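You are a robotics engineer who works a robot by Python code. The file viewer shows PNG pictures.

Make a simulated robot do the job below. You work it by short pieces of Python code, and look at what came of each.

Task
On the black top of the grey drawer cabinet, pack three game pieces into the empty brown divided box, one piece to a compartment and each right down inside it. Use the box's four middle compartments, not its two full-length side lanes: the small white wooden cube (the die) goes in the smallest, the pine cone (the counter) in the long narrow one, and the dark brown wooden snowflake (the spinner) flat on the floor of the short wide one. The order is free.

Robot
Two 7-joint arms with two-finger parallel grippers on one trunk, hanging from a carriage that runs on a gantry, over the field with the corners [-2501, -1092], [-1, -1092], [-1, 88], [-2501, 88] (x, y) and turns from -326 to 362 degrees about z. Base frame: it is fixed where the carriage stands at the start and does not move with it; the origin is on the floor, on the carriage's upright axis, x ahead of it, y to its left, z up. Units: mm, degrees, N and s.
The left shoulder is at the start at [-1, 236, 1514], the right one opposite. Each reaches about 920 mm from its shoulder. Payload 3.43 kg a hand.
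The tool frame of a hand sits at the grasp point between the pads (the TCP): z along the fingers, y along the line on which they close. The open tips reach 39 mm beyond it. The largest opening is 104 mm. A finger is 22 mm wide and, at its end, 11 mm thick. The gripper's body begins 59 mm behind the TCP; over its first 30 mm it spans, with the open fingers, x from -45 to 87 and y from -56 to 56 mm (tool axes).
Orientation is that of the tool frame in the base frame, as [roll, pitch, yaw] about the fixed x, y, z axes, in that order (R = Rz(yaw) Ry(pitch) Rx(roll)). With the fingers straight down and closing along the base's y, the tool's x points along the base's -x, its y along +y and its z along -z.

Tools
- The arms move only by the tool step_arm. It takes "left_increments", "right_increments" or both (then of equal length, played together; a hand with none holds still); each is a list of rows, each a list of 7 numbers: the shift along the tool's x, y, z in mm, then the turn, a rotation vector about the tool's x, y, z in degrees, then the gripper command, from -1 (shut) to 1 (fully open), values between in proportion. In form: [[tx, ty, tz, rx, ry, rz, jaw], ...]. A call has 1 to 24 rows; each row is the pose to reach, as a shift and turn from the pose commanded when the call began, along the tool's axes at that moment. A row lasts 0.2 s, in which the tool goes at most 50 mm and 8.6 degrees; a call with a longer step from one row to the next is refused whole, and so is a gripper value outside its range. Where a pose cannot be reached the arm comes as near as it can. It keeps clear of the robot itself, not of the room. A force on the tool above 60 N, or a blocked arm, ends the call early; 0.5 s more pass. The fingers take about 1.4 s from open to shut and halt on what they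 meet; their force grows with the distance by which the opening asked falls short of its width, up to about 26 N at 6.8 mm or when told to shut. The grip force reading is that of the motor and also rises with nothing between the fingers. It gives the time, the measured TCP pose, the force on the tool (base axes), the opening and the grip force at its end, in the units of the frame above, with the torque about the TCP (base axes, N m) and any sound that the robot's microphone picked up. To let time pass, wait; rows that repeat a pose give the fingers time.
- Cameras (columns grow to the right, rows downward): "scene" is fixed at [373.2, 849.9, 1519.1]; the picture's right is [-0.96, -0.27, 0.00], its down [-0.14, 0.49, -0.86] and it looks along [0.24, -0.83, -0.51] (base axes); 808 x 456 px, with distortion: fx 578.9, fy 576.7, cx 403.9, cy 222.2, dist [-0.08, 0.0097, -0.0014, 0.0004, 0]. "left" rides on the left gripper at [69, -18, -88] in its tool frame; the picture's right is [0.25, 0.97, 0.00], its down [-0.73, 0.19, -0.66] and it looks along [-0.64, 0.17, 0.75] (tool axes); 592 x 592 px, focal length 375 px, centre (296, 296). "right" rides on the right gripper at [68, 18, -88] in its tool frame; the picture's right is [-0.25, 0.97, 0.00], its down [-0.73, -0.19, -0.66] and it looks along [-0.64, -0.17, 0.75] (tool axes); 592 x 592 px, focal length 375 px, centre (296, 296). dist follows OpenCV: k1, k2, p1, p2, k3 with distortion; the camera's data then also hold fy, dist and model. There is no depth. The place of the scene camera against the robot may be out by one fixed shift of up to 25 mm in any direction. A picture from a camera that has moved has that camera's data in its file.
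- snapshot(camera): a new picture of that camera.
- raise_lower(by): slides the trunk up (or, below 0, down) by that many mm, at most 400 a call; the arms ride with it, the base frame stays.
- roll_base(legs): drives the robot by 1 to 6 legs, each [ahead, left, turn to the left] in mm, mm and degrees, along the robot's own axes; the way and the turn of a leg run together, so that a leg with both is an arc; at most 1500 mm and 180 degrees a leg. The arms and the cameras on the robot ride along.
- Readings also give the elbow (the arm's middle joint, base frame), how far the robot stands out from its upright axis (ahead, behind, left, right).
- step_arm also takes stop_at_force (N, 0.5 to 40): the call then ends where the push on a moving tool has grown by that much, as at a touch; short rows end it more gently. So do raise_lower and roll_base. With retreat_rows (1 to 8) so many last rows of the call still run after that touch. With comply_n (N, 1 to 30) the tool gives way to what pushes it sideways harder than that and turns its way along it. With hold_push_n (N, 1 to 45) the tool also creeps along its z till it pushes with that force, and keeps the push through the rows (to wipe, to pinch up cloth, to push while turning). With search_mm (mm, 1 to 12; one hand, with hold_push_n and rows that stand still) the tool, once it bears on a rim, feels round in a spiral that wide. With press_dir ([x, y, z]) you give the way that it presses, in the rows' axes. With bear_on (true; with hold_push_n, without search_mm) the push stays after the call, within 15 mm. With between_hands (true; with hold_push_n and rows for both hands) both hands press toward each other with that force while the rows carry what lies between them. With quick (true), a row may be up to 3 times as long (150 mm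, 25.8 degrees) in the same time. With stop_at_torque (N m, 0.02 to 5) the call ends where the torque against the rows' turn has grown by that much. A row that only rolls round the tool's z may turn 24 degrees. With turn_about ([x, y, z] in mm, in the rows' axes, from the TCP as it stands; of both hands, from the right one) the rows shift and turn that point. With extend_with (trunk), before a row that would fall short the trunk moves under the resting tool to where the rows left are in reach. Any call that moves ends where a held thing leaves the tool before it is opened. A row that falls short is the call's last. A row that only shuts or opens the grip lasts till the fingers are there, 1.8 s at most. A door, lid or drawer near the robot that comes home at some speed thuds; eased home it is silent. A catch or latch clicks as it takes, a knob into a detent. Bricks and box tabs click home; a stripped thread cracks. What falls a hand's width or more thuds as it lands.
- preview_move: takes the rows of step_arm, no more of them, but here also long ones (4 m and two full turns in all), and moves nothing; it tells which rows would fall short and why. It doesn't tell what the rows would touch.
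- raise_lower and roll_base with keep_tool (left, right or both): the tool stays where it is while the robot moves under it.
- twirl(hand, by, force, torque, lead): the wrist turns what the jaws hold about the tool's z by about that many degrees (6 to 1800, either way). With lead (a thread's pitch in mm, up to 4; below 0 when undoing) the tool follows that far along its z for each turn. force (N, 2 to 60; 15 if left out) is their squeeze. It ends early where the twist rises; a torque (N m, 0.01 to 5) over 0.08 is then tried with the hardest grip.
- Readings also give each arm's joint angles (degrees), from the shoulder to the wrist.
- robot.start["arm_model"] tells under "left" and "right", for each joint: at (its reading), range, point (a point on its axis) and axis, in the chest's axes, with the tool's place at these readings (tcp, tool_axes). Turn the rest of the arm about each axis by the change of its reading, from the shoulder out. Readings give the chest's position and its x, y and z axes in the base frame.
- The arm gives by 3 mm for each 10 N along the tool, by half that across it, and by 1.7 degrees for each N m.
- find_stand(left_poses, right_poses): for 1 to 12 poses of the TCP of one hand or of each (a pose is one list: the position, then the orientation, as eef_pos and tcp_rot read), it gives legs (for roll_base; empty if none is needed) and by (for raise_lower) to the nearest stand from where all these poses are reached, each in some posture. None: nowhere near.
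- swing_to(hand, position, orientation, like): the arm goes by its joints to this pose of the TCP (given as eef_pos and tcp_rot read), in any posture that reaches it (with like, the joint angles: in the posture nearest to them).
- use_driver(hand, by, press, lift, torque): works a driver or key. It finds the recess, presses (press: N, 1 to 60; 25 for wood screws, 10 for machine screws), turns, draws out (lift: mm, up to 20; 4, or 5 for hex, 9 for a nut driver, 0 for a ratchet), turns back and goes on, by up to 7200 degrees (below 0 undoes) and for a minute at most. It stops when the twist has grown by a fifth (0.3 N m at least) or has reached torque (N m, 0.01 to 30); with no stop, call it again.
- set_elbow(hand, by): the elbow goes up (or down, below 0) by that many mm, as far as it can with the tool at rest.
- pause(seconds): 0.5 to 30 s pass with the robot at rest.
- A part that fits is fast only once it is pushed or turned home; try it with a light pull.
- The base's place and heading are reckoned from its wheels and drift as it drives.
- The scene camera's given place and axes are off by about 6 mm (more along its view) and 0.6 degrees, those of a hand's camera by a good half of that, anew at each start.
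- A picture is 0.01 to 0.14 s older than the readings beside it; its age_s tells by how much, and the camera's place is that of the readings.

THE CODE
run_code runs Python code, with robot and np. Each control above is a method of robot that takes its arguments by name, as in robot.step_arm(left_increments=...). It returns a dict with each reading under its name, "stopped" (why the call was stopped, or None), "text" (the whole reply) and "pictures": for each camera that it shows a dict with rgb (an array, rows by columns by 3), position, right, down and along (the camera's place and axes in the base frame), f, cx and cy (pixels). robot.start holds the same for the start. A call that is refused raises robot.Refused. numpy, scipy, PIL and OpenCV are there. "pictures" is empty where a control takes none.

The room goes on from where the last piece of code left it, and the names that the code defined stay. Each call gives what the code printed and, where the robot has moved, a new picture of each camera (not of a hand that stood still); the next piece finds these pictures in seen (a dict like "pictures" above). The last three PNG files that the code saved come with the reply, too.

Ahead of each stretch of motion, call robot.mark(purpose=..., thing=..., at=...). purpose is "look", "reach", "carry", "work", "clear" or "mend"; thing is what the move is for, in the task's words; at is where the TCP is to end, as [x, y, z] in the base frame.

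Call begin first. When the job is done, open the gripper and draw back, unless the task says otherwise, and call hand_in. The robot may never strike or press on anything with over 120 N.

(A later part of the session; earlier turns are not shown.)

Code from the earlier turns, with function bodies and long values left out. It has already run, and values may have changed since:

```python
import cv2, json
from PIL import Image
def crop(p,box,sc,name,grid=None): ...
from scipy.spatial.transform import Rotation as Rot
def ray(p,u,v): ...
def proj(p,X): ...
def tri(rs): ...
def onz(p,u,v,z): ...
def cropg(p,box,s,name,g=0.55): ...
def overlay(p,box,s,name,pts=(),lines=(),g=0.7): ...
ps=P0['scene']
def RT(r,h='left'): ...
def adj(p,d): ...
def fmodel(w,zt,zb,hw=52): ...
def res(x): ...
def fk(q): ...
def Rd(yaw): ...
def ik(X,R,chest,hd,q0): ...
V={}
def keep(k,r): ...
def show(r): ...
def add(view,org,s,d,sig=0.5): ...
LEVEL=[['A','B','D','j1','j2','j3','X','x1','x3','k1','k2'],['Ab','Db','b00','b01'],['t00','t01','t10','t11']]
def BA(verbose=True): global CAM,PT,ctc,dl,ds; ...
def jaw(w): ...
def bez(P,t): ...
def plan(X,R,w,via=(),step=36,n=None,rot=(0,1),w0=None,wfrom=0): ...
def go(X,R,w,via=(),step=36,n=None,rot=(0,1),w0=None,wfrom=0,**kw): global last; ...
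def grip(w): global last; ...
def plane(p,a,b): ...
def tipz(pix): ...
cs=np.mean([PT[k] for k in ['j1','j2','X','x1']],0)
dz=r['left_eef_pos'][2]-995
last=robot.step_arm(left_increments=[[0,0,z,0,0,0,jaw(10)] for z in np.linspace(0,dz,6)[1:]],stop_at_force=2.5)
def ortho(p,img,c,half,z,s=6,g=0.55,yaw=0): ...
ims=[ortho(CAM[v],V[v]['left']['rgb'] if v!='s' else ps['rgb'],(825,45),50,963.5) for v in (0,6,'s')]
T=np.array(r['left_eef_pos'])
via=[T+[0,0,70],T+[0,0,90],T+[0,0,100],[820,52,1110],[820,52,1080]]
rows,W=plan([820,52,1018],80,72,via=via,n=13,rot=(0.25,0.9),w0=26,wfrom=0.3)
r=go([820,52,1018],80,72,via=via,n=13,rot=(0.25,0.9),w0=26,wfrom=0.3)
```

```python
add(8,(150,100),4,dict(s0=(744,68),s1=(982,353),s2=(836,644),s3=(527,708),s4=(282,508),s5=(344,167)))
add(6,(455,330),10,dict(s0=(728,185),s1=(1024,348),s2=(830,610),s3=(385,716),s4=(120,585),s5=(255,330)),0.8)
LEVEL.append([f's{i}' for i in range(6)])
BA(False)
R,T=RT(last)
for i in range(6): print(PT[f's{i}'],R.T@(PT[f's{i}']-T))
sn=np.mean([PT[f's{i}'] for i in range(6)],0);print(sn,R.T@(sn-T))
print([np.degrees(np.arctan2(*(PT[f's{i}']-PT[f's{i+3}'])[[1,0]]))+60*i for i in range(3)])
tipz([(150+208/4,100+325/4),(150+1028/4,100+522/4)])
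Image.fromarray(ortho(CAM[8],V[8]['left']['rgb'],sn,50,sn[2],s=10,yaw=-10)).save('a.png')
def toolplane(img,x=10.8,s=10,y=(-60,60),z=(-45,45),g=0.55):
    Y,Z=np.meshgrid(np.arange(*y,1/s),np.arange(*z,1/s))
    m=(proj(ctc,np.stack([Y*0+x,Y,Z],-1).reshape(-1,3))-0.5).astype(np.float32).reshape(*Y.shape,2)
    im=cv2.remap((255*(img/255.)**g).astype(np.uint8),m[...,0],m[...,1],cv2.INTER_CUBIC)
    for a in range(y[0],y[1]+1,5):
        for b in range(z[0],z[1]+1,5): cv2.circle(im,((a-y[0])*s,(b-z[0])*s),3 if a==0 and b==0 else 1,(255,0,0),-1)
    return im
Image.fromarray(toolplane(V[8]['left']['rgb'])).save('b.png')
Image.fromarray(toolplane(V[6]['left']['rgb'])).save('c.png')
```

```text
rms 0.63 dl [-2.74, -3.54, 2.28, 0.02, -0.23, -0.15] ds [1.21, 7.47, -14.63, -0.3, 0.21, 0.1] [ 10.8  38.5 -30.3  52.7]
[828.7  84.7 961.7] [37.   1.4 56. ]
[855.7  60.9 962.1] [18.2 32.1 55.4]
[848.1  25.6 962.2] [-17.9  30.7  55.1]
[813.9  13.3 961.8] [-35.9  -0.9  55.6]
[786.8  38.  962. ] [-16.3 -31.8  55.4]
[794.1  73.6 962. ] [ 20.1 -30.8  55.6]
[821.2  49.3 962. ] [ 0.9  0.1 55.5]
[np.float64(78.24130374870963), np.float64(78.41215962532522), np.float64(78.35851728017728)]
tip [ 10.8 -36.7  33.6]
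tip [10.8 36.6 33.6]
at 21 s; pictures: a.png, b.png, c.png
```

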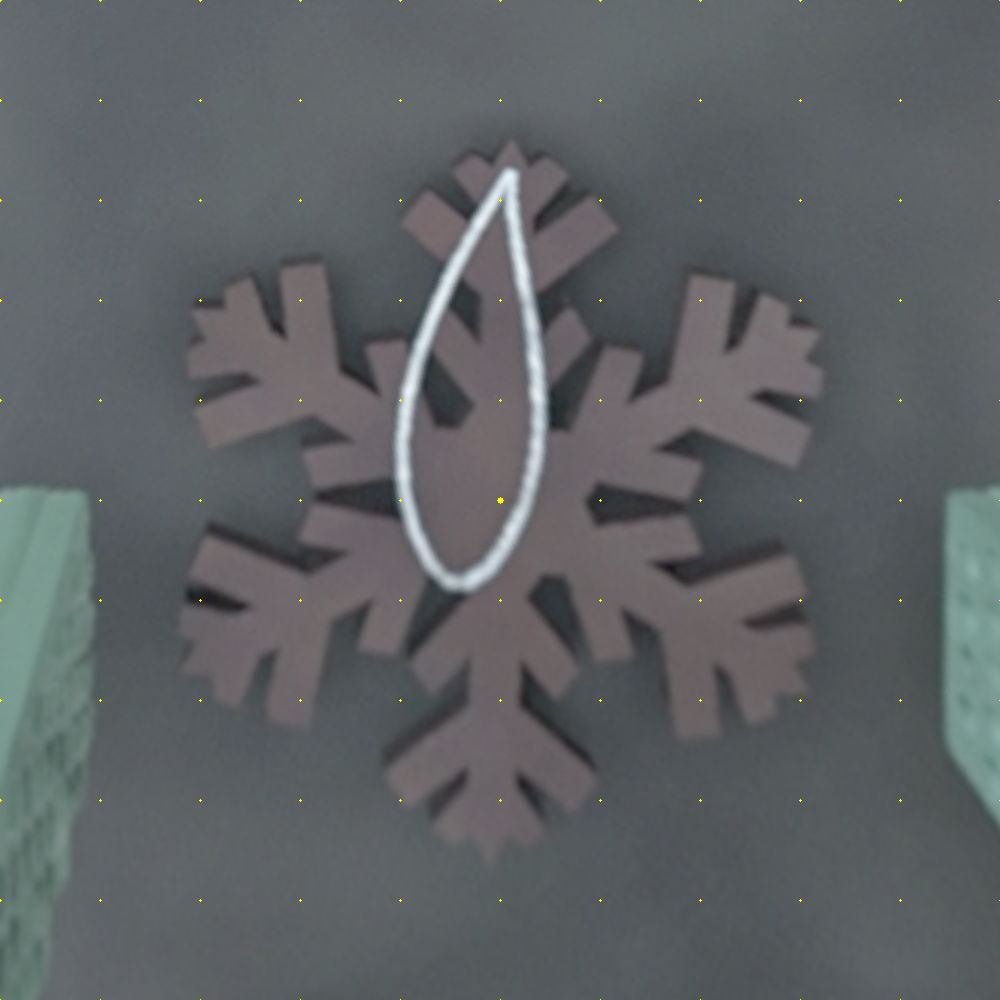

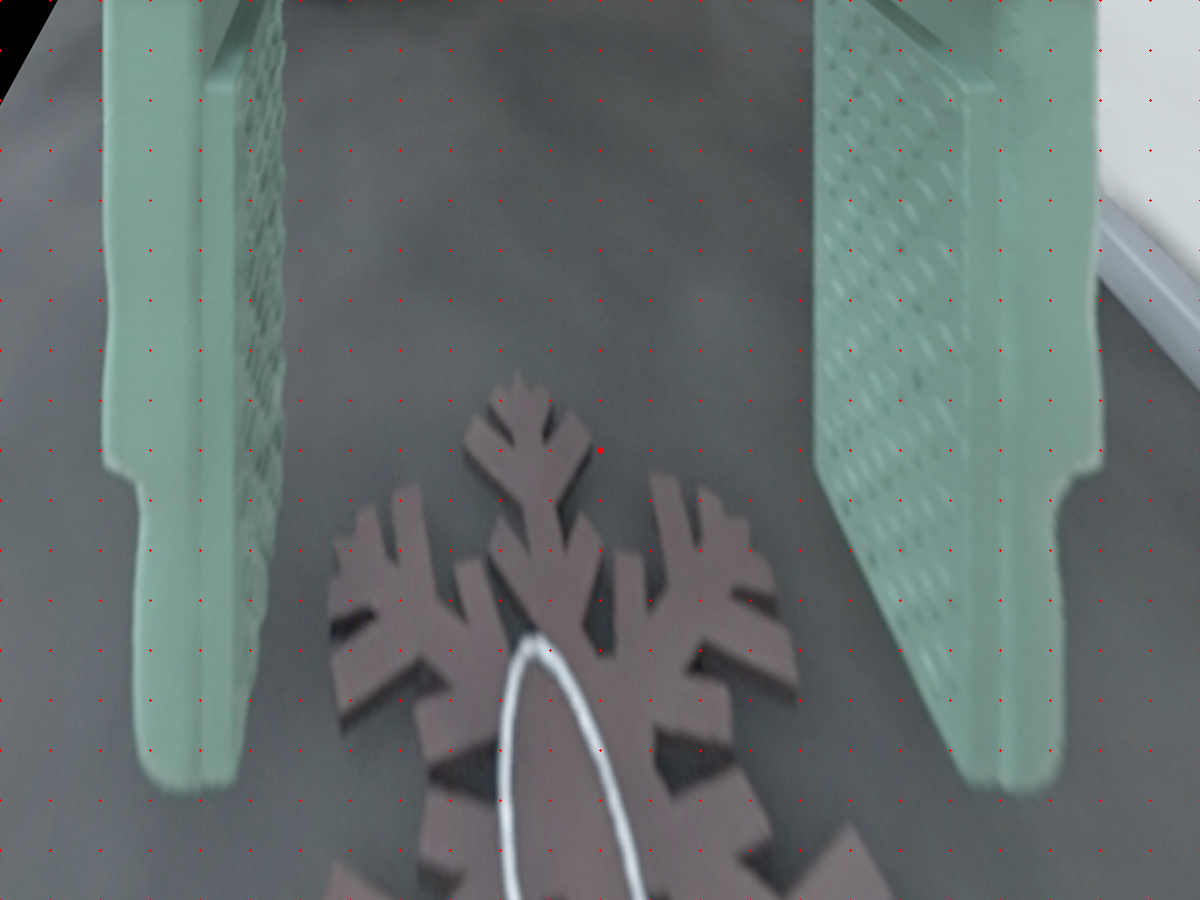

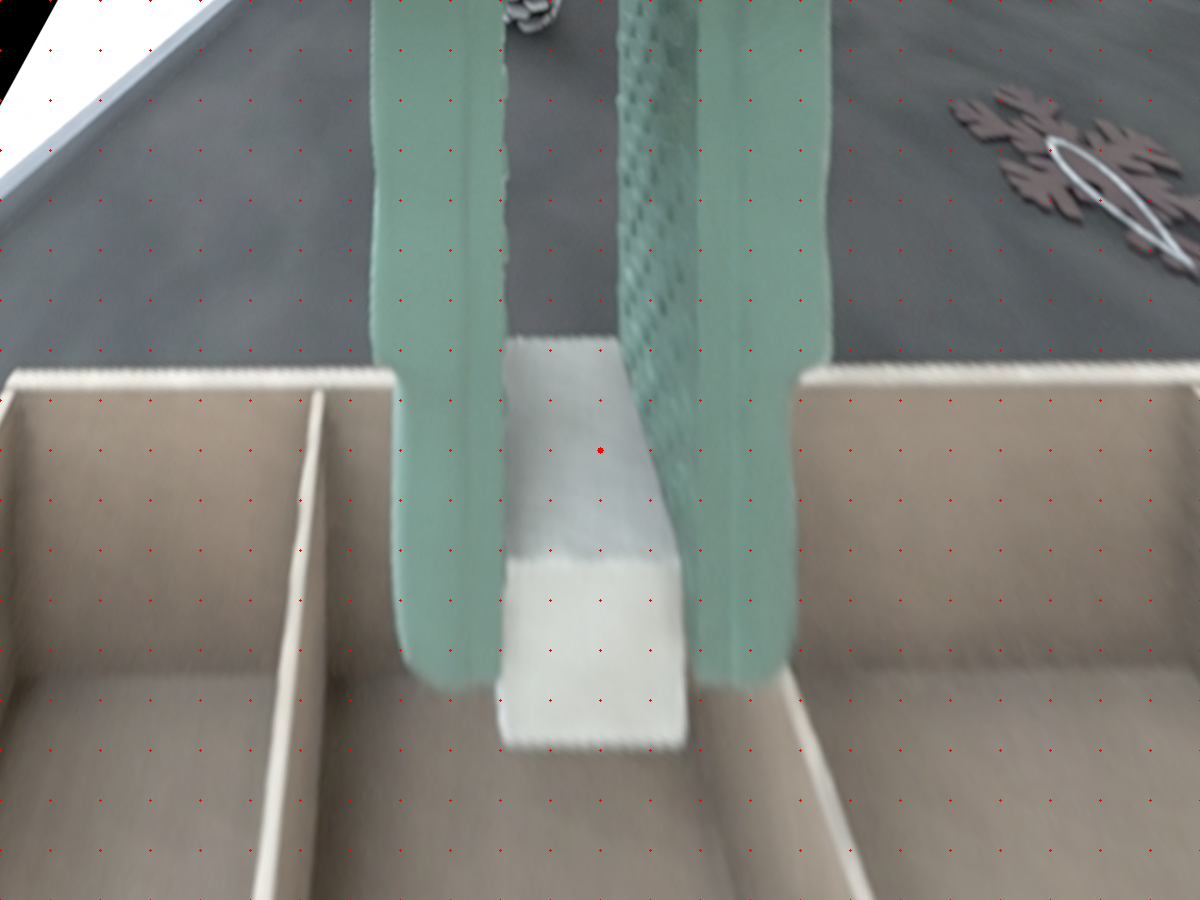

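```python
robot.mark(purpose='reach',thing='dark brown wooden snowflake (the spinner)',at=[821.2,49.3,992.6])
R,T=RT(last)
rv=Rot.from_matrix(R.T@Rd(78.3)).as_rotvec(degrees=True);rv[:2]*=0.5
rows=[]
for z in [5,10,15,19,22,24,25.5,27,28]:
    s=min(1,z/15);rows.append([0.6*s,0.1*s,z,*(rv*s),jaw(68)])
last=robot.step_arm(left_increments=rows,stop_at_force=4);show(last);keep(9,last)
cropg(V[9]['left'],(150,100,470,340),4,'a.png',0.55)
```

```text
{'stopped': "stopped in row 9 (left hand): the force on the tool changed by as much as was asked; the commanded pose now lies on the row's line, as far along as the tool got", 'left_eef_pos': [821.1, 50.5, 993.3], 'left_tcp_rot': [-179.9, -0.3, 78.2], 'left_ft_force': [-0.4, 0.4, -0.5], 'left_wrist_torque': [-0.01, -0.05, 0.01], 'left_gripper_width': 67.7, 'left_grasp_force': 0.1, 'left_joint angles': [54.3, 31.3, 30.1, 30.2, 143.2, 111.9, 48.0], 'robot x, y, heading': [-0.4, -1.2, -60.4], 'chest position': [-1.2, 0.1, 1417.1]}
>> left joints allow a turn about the tool's z of: [220.0, -120.0]
>> stopped in row 9 (left hand): the force on the tool changed by as much as was asked; the commanded pose now lies on the row's line, as far along as the tool got
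at 23 s; pictures: scene, left, a.png
```

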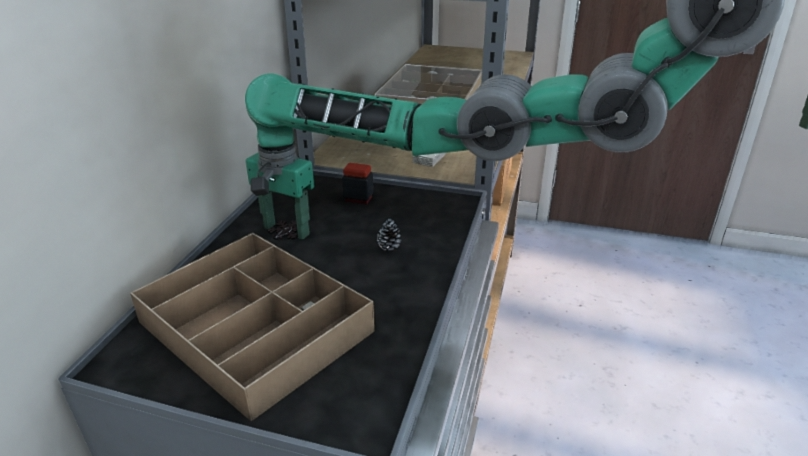

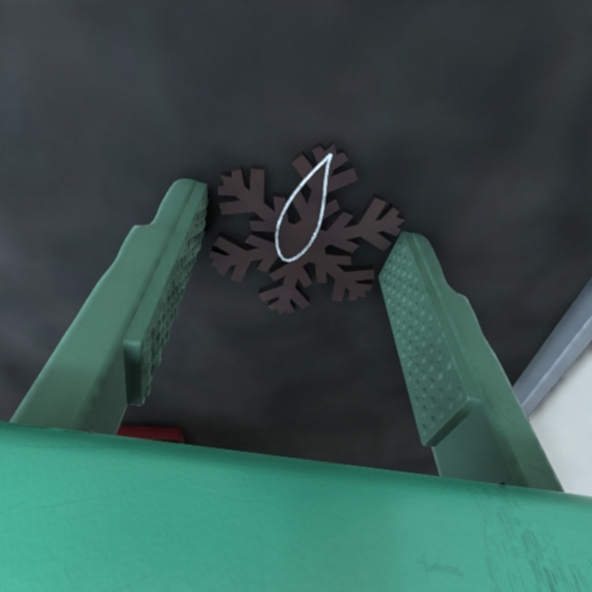

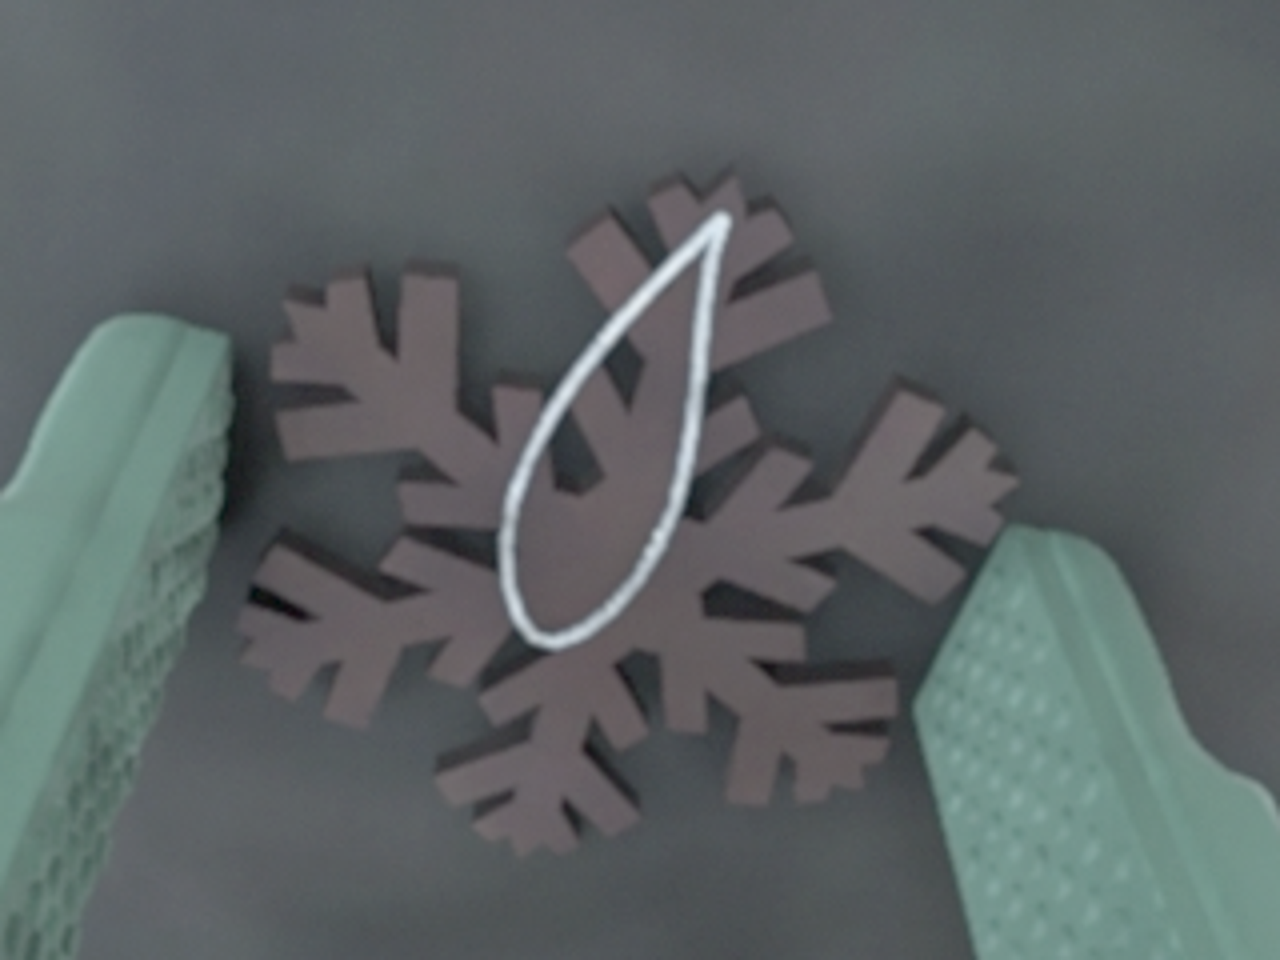

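```python
robot.mark(purpose='reach',thing='dark brown wooden snowflake (the spinner)',at=[821.2,50.5,991])
last=robot.step_arm(left_increments=[[0,0,z,0,0,0,jaw(55)] for z in (0.9,1.8,2.7)]);show(last);keep(10,last)
cropg(V[10]['left'],(150,100,470,340),4,'a.png',0.55)
```

```text
{'stopped': None, 'left_eef_pos': [820.6, 50.2, 993.0], 'left_tcp_rot': [-179.9, -0.3, 78.2], 'left_ft_force': [-1.7, -0.8, 4.9], 'left_wrist_torque': [0.01, 0.06, -0.02], 'left_gripper_width': 62.8, 'left_grasp_force': 25.4, 'left_joint angles': [54.2, 31.1, 30.2, 30.4, 143.2, 111.9, 48.0], 'robot x, y, heading': [-0.4, -1.2, -60.4], 'chest position': [-1.2, 0.1, 1417.2]}
>> left joints allow a turn about the tool's z of: [220.0, -120.0]
at 24 s; pictures: scene, left, a.png
```

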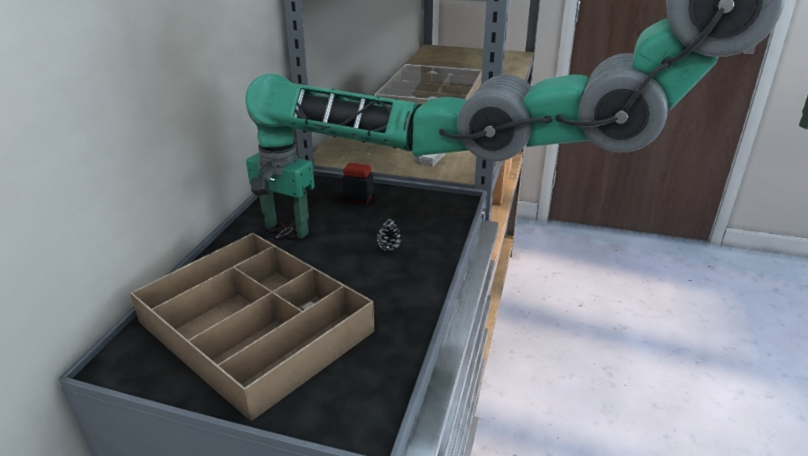

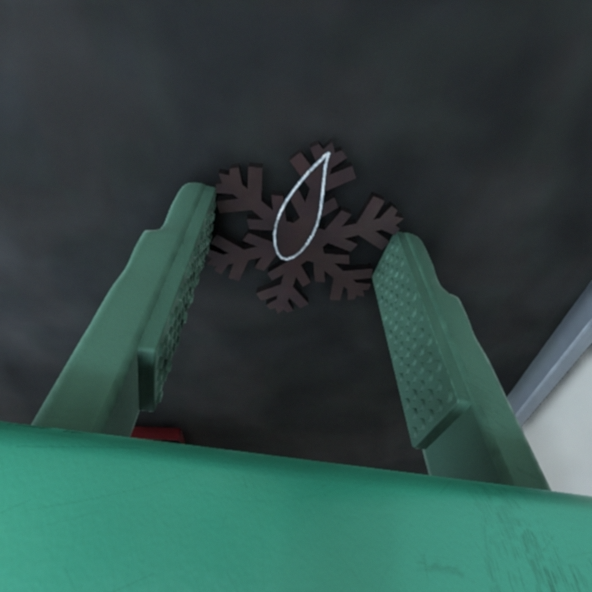

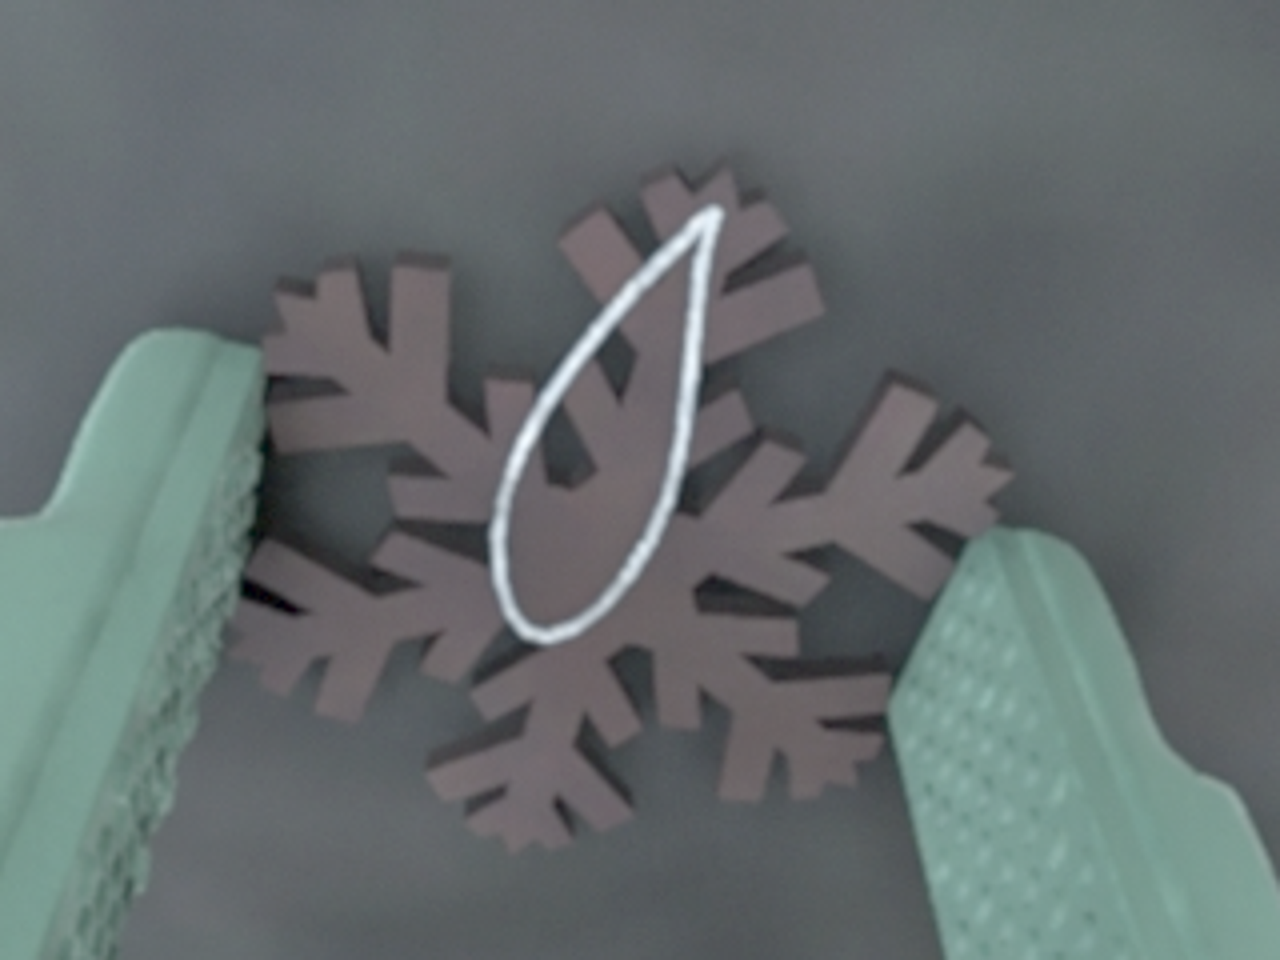

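```python
cw=np.mean([PT[k] for k in ['j2','j3','x3','X']],0);print(cw)
for a,b in [('j3','A'),('x3','x1'),('k1','j1'),('k2','j2')]: print(np.degrees(np.arctan2(*(PT[a]-PT[b])[[1,0]])))
T=np.array(last['left_eef_pos']);tg=np.array([cw[0],cw[1],1060])
via=[T+[0,0,90],T+[0,0,100],tg+[0,0,45],tg+[0,0,25]]
print(plan(tg,100.4,55,via=via,n=14,rot=(0.15,0.9))[1])
robot.mark(purpose='carry',thing='dark brown wooden snowflake (the spinner)',at=tg.tolist())
r=go(tg,100.4,55,via=via,n=14,rot=(0.15,0.9));keep(11,r)
cropg(V[11]['left'],(100,0,550,400),3,'a.png',0.6)
```

```text
[ 749.6  233.8 1015.2]
-24.711721580689463
-25.04199278872964
65.11559643687019
64.96896002166574
[[ 820.6   50.2 1004.9]
 [ 820.4   50.7 1020.3]
 [ 819.4   53.2 1038.6]
 [ 816.3   61.3 1057.4]
 [ 810.1   77.3 1072.2]
 [ 802.2   97.8 1081.4]
 [ 793.6  120.  1086.9]
 [ 784.8  142.7 1089.8]
 [ 776.2  165.  1090.9]
 [ 768.   186.2 1090.1]
 [ 760.6  205.5 1087.4]
 [ 754.2  221.9 1081.9]
 [ 750.2  232.3 1071.6]
 [ 749.6  233.8 1060. ]]
{'stopped': None, 'left_eef_pos': [751.0, 236.3, 1056.4], 'left_tcp_rot': [-179.9, 0.3, 100.6], 'left_ft_force': [-0.1, 0.4, -0.1], 'left_wrist_torque': [0.02, -0.02, 0.0], 'left_gripper_width': 62.8, 'left_grasp_force': 25.4, 'left_joint angles': [72.8, 9.7, 50.7, 44.6, 131.3, 133.1, 39.3], 'robot x, y, heading': [-0.4, -1.2, -60.5], 'chest position': [-1.4, 0.0, 1417.1]}
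>> left joints allow a turn about the tool's z of: [220.0, -140.0]
at 28 s; pictures: scene, left, a.png
```

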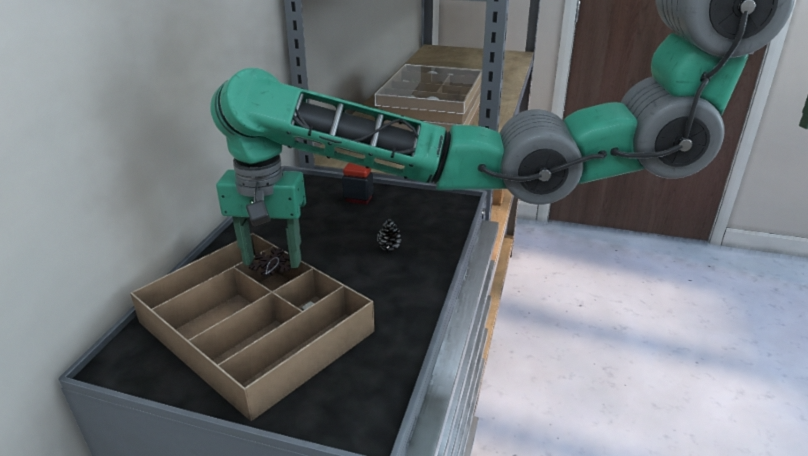

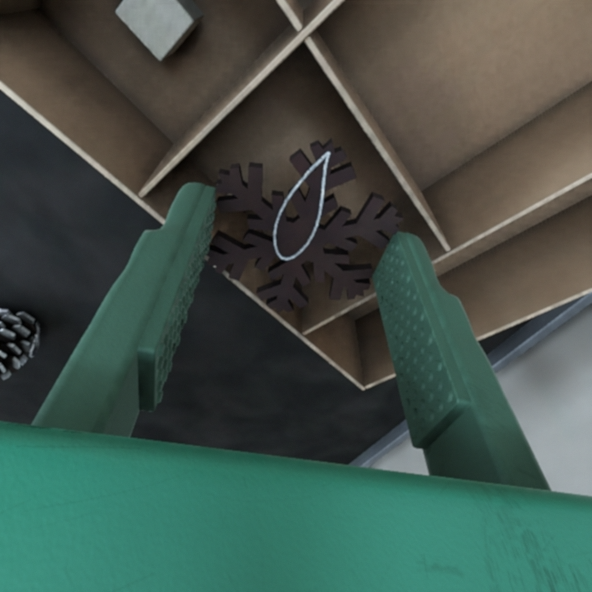

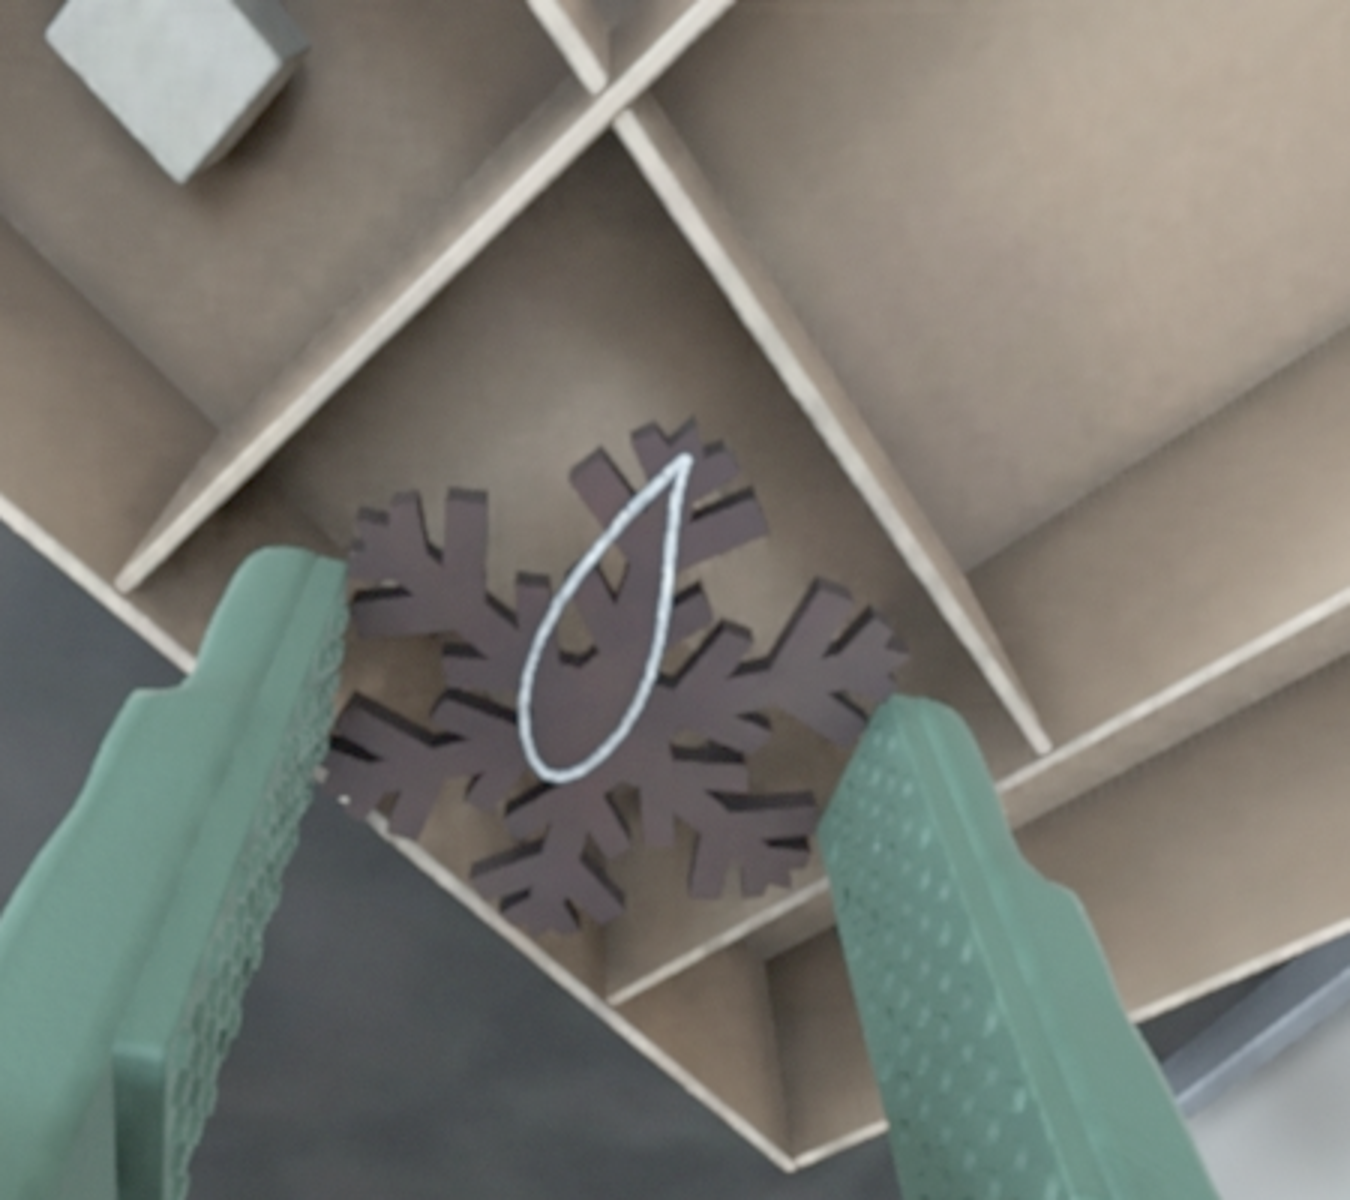

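```python
add(11,(100,0),3,dict(X=(609,103),x3=(1052,764),j2=(110,597),j3=(602,1008),B=(791,1166)),0.6)
BA(False)
R,T=RT(last)
for k in ['j2','j3','x3','X','B']: print(k,PT[k],R.T@(PT[k]-T))
def toolcam(r):
    R,T=RT(r);q=dict(ctc);q['position']=T+R@ctc['position']
    for k in('right','down','along'):q[k]=R@ctc[k]
    return q
def fitview(k,name,z=1015.2,L=91):
    r=V[k]['r'];R,T=RT(r);c=T+R[:,2]*(z-T[2])/R[2,2]
    im=ortho(toolcam(r),V[k]['left']['rgb'],c,60,z,s=10,yaw=-25,g=0.7)
    M=Rot.from_euler('z',-25,degrees=True).as_matrix()
    for sg in(-1,1):
        q=[M.T@R@np.array([x,sg*y,0]) for x,y in[(11,L/2),(-11,L/2),(-11,L/2-14),(11,L/2-14)]]
        cv2.polylines(im,[np.array([[600+10*a[0],600-10*a[1]] for a in q]).round().astype(np.int32)],True,(255,0,0),1)
    Image.fromarray(im[100:1100]).save(name)
fitview(11,'a.png',z=np.mean([PT[k][2] for k in ['j2','j3','x3','X']]))
```

```text
rms 0.65 dl [-2.84, -3.74, 2.85, -0.05, -0.19, -0.17] ds [1.73, 7.09, -14.16, -0.31, 0.19, 0.1] [ 10.8  38.4 -30.   52.5]
j2 [ 690.9  218.2 1015.2] [ -6.5 -62.3  41.3]
j3 [ 775.4  179.2 1015.6] [-60.5  13.6  41.1]
x3 [ 808.5  247.8 1015.1] [ 0.9 58.7 41.2]
X [ 723.6  287.6 1014.8] [ 55.7 -17.5  41.4]
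B [ 826.6  154.1 1015. ] [-94.5  59.3  41.8]
at 28 s; pictures: a.png
```

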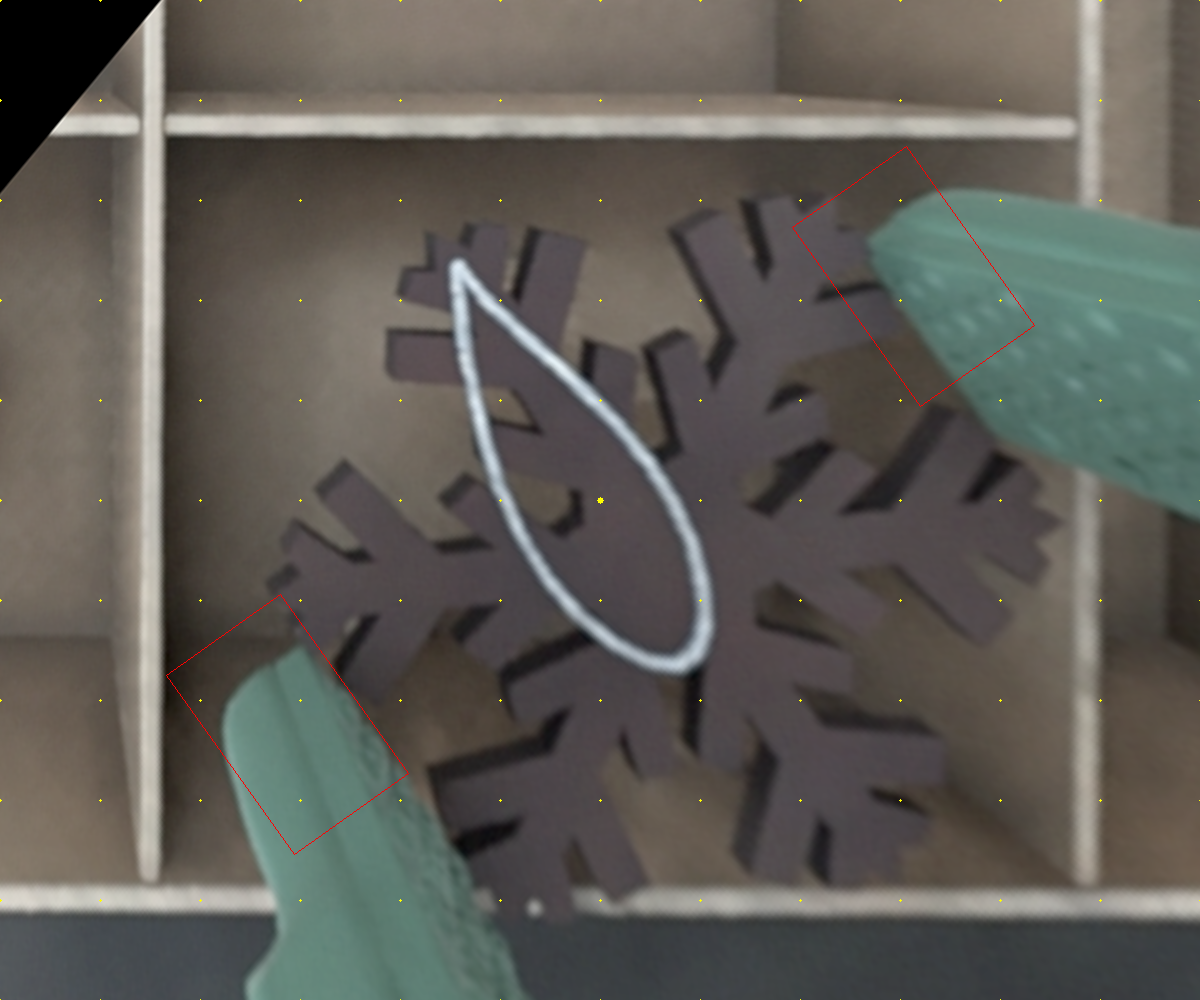

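```python
Mb=Rot.from_euler('z',-25,degrees=True).as_matrix()
R,T=RT(last);cw=T+R[:,2]*41.2+Mb@np.array([2.0,-1.2,0]);print(cw)
robot.mark(purpose='carry',thing='dark brown wooden snowflake (the spinner)',at=[cw[0],cw[1],996])
d=np.array([cw[0]-T[0],cw[1]-T[1],0])
rv=Rot.from_matrix(R.T@Rd(100.4)).as_rotvec(degrees=True)
rows=[[*(R.T@(d*min(1,z/9)+[0,0,-z])),*(rv*min(1,z/9)),jaw(55)] for z in np.linspace(0,32,8)[1:]]
last=robot.step_arm(left_increments=rows,stop_at_force=3);show(last);keep(12,last)
fitview(12,'a.png')
```

```text
[ 752.3  234.1 1015.2]
{'stopped': None, 'left_eef_pos': [750.5, 232.6, 1024.2], 'left_tcp_rot': [-179.7, -0.2, 100.0], 'left_ft_force': [0.1, -0.8, -0.1], 'left_wrist_torque': [0.01, 0.0, 0.01], 'left_gripper_width': 62.8, 'left_grasp_force': 25.7, 'left_joint angles': [72.4, 10.1, 46.3, 45.2, 134.5, 127.4, 42.8], 'robot x, y, heading': [-0.4, -1.2, -60.4], 'chest position': [-1.3, 0.1, 1417.1]}
>> left joints allow a turn about the tool's z of: [220.0, -130.0]
at 29 s; pictures: scene, left, a.png
```

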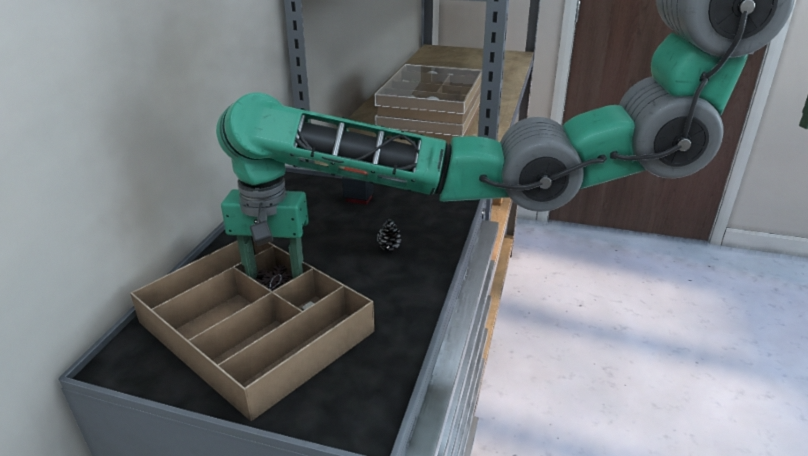

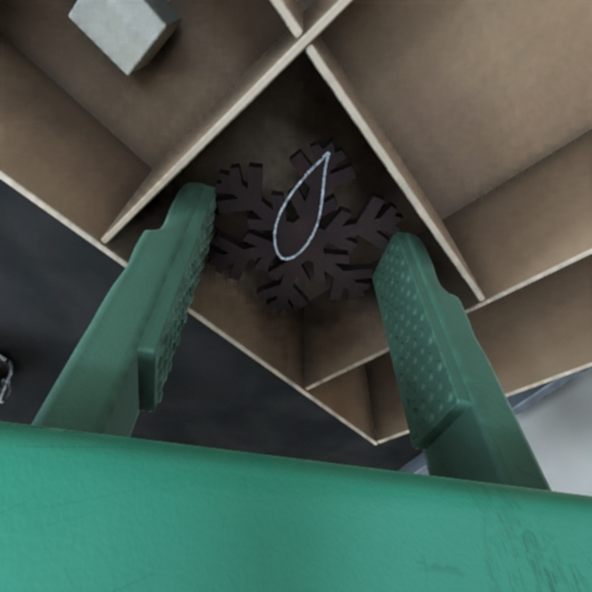

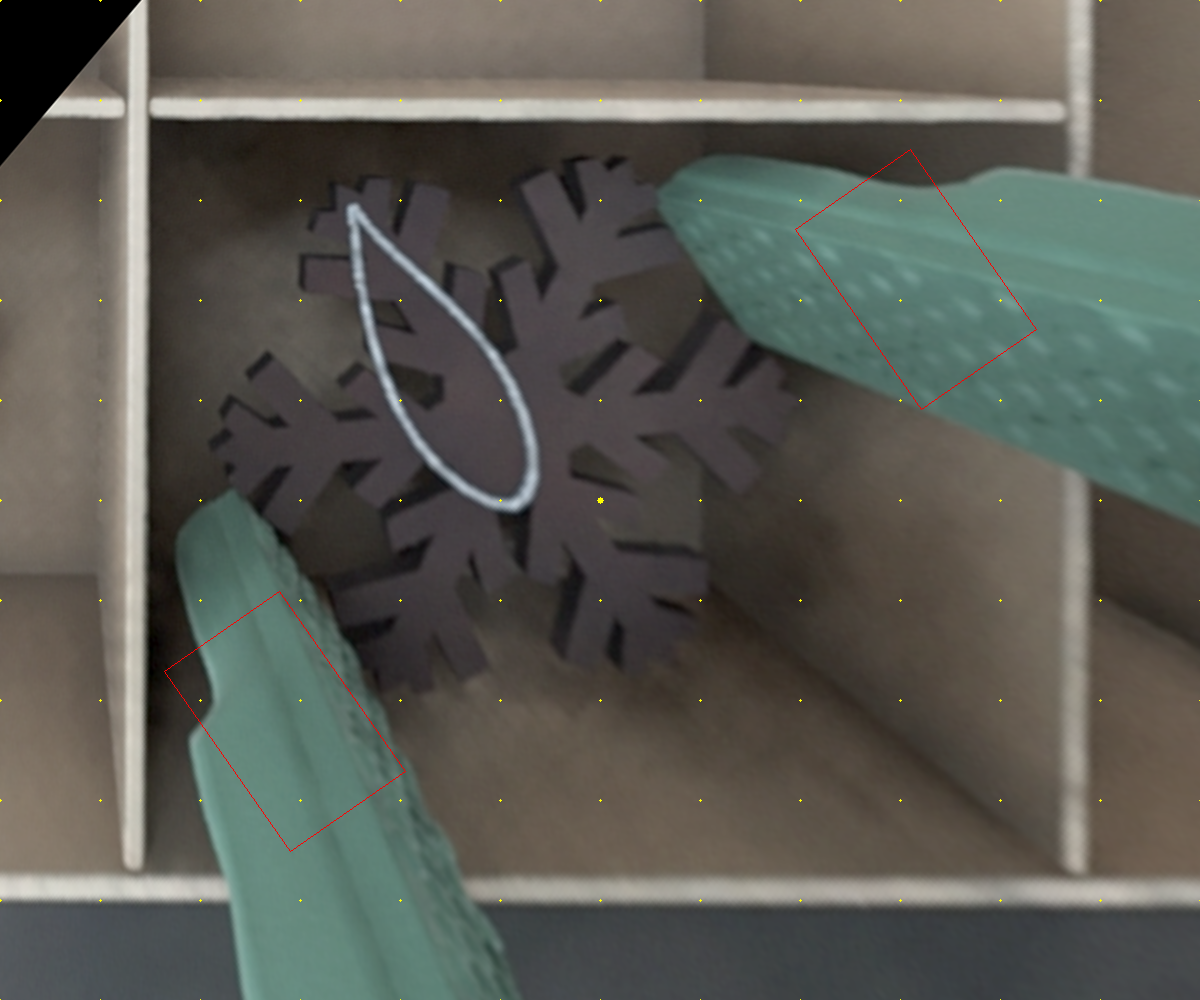

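```python
R,T=RT(last);d=Mb@np.array([0.5,0,0])
robot.mark(purpose='carry',thing='dark brown wooden snowflake (the spinner)',at=[T[0]+d[0],T[1]+d[1],996])
rows=[[*(R.T@(d+[0,0,-z])),0,0,-0.2,jaw(55)] for z in [4,8,12,16.5,21,24.5,27,29,30.5,31.5]]
last=robot.step_arm(left_increments=rows,stop_at_force=3);show(last);keep(13,last)
fitview(13,'a.png')
```

```text
{'stopped': "stopped in row 10 (left hand): the force on the tool changed by as much as was asked; the commanded pose now lies on the row's line, as far along as the tool got", 'left_eef_pos': [753.6, 232.7, 995.4], 'left_tcp_rot': [-179.8, -0.2, 100.6], 'left_ft_force': [-1.1, 0.3, 0.3], 'left_wrist_torque': [0.0, -0.01, 0.0], 'left_gripper_width': 62.8, 'left_grasp_force': 25.2, 'left_joint angles': [72.4, 10.8, 43.3, 44.0, 137.9, 121.7, 46.8], 'robot x, y, heading': [-0.4, -1.2, -60.5], 'chest position': [-0.1, -0.2, 1417.7]}
>> left joints allow a turn about the tool's z of: [220.0, -130.0]
>> stopped in row 10 (left hand): the force on the tool changed by as much as was asked; the commanded pose now lies on the row's line, as far along as the tool got
at 32 s; pictures: scene, left, a.png
```

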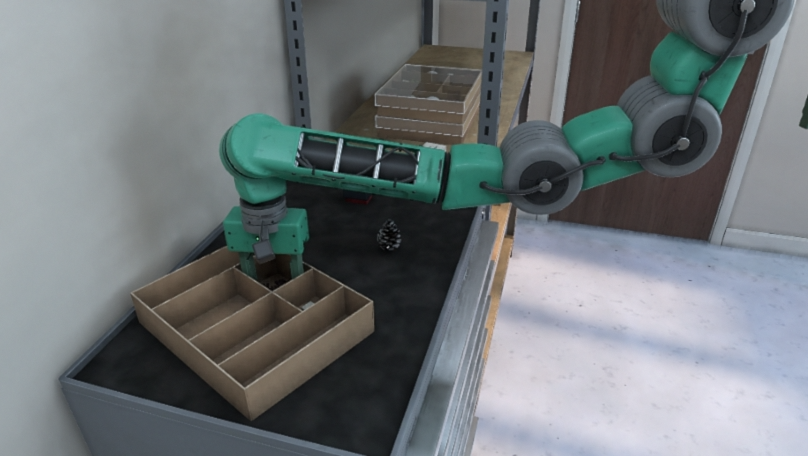

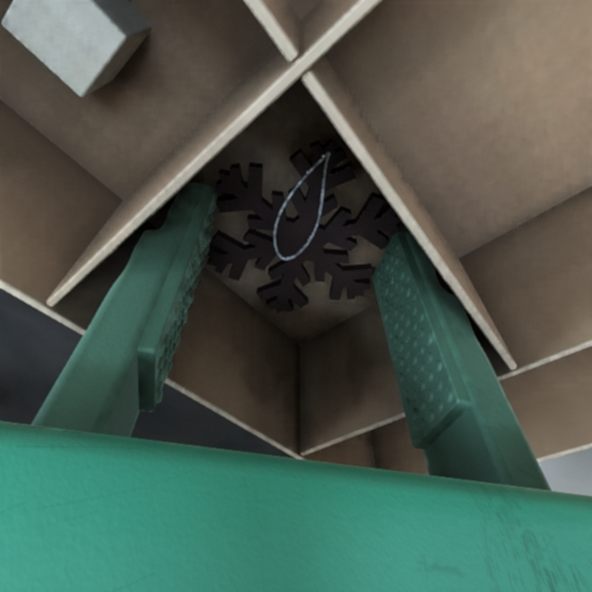

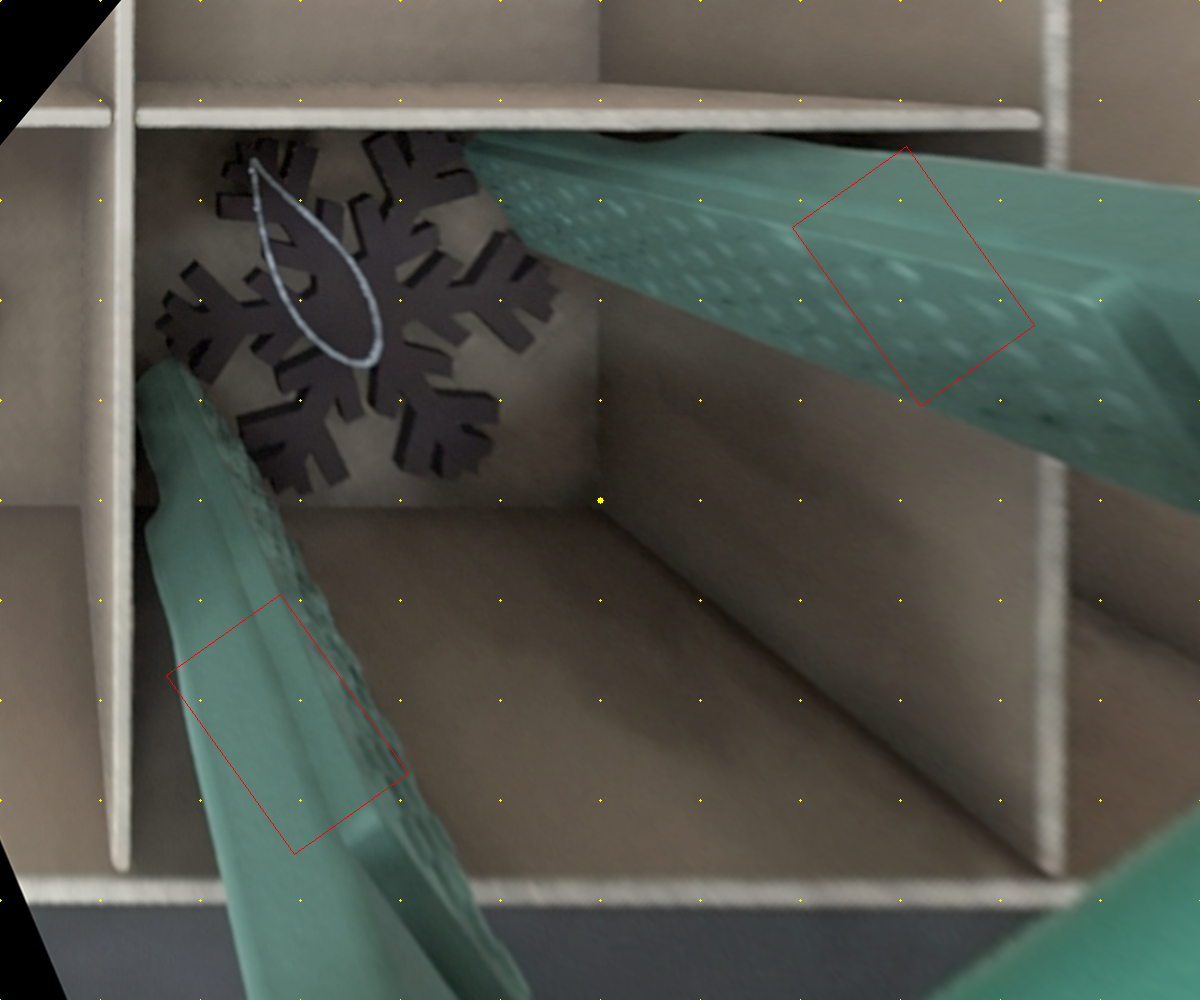

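```python
R,T=RT(last);d=Mb@np.array([-1.4,-0.4,0])
robot.mark(purpose='clear',thing='dark brown wooden snowflake (the spinner)',at=[T[0]+d[0],T[1]+d[1],1040])
last=robot.step_arm(left_increments=[[*(R.T@((d+[0,0,1])*s)),0,0,0,jaw(66.2)] for s in (0.4,0.8,1)]);show(last)
if last['left_gripper_width']>64.5 and np.linalg.norm(last['left_ft_force'])<4:
    last=robot.step_arm(left_increments=[[*(R.T@np.array([0,0,z])),0,0,0,jaw(66.2)] for z in (4,11,21,32,44)]);show(last)
keep(14,last)
fitview(14,'a.png')
```

```text
{'stopped': None, 'left_eef_pos': [748.8, 232.1, 995.6], 'left_tcp_rot': [-179.8, -0.2, 100.6], 'left_ft_force': [-0.1, 0.7, -0.2], 'left_wrist_torque': [0.0, -0.02, -0.01], 'left_gripper_width': 65.5, 'left_grasp_force': 0.2, 'left_joint angles': [72.4, 10.1, 43.7, 44.5, 137.8, 121.9, 46.7], 'robot x, y, heading': [-0.4, -1.2, -60.4], 'chest position': [-0.2, -0.2, 1417.7]}
>> left joints allow a turn about the tool's z of: [220.0, -130.0]
{'stopped': None, 'left_eef_pos': [749.9, 232.4, 1039.9], 'left_tcp_rot': [-179.8, -0.2, 100.6], 'left_ft_force': [-0.2, 0.6, -0.3], 'left_wrist_torque': [0.03, 0.02, -0.01], 'left_gripper_width': 65.5, 'left_grasp_force': 0.1, 'left_joint angles': [72.4, 9.2, 49.0, 44.9, 132.9, 129.8, 41.7], 'robot x, y, heading': [-0.4, -1.2, -60.4], 'chest position': [-0.2, -0.3, 1417.7]}
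>> left joints allow a turn about the tool's z of: [220.0, -130.0]
at 35 s; pictures: scene, left, a.png
```

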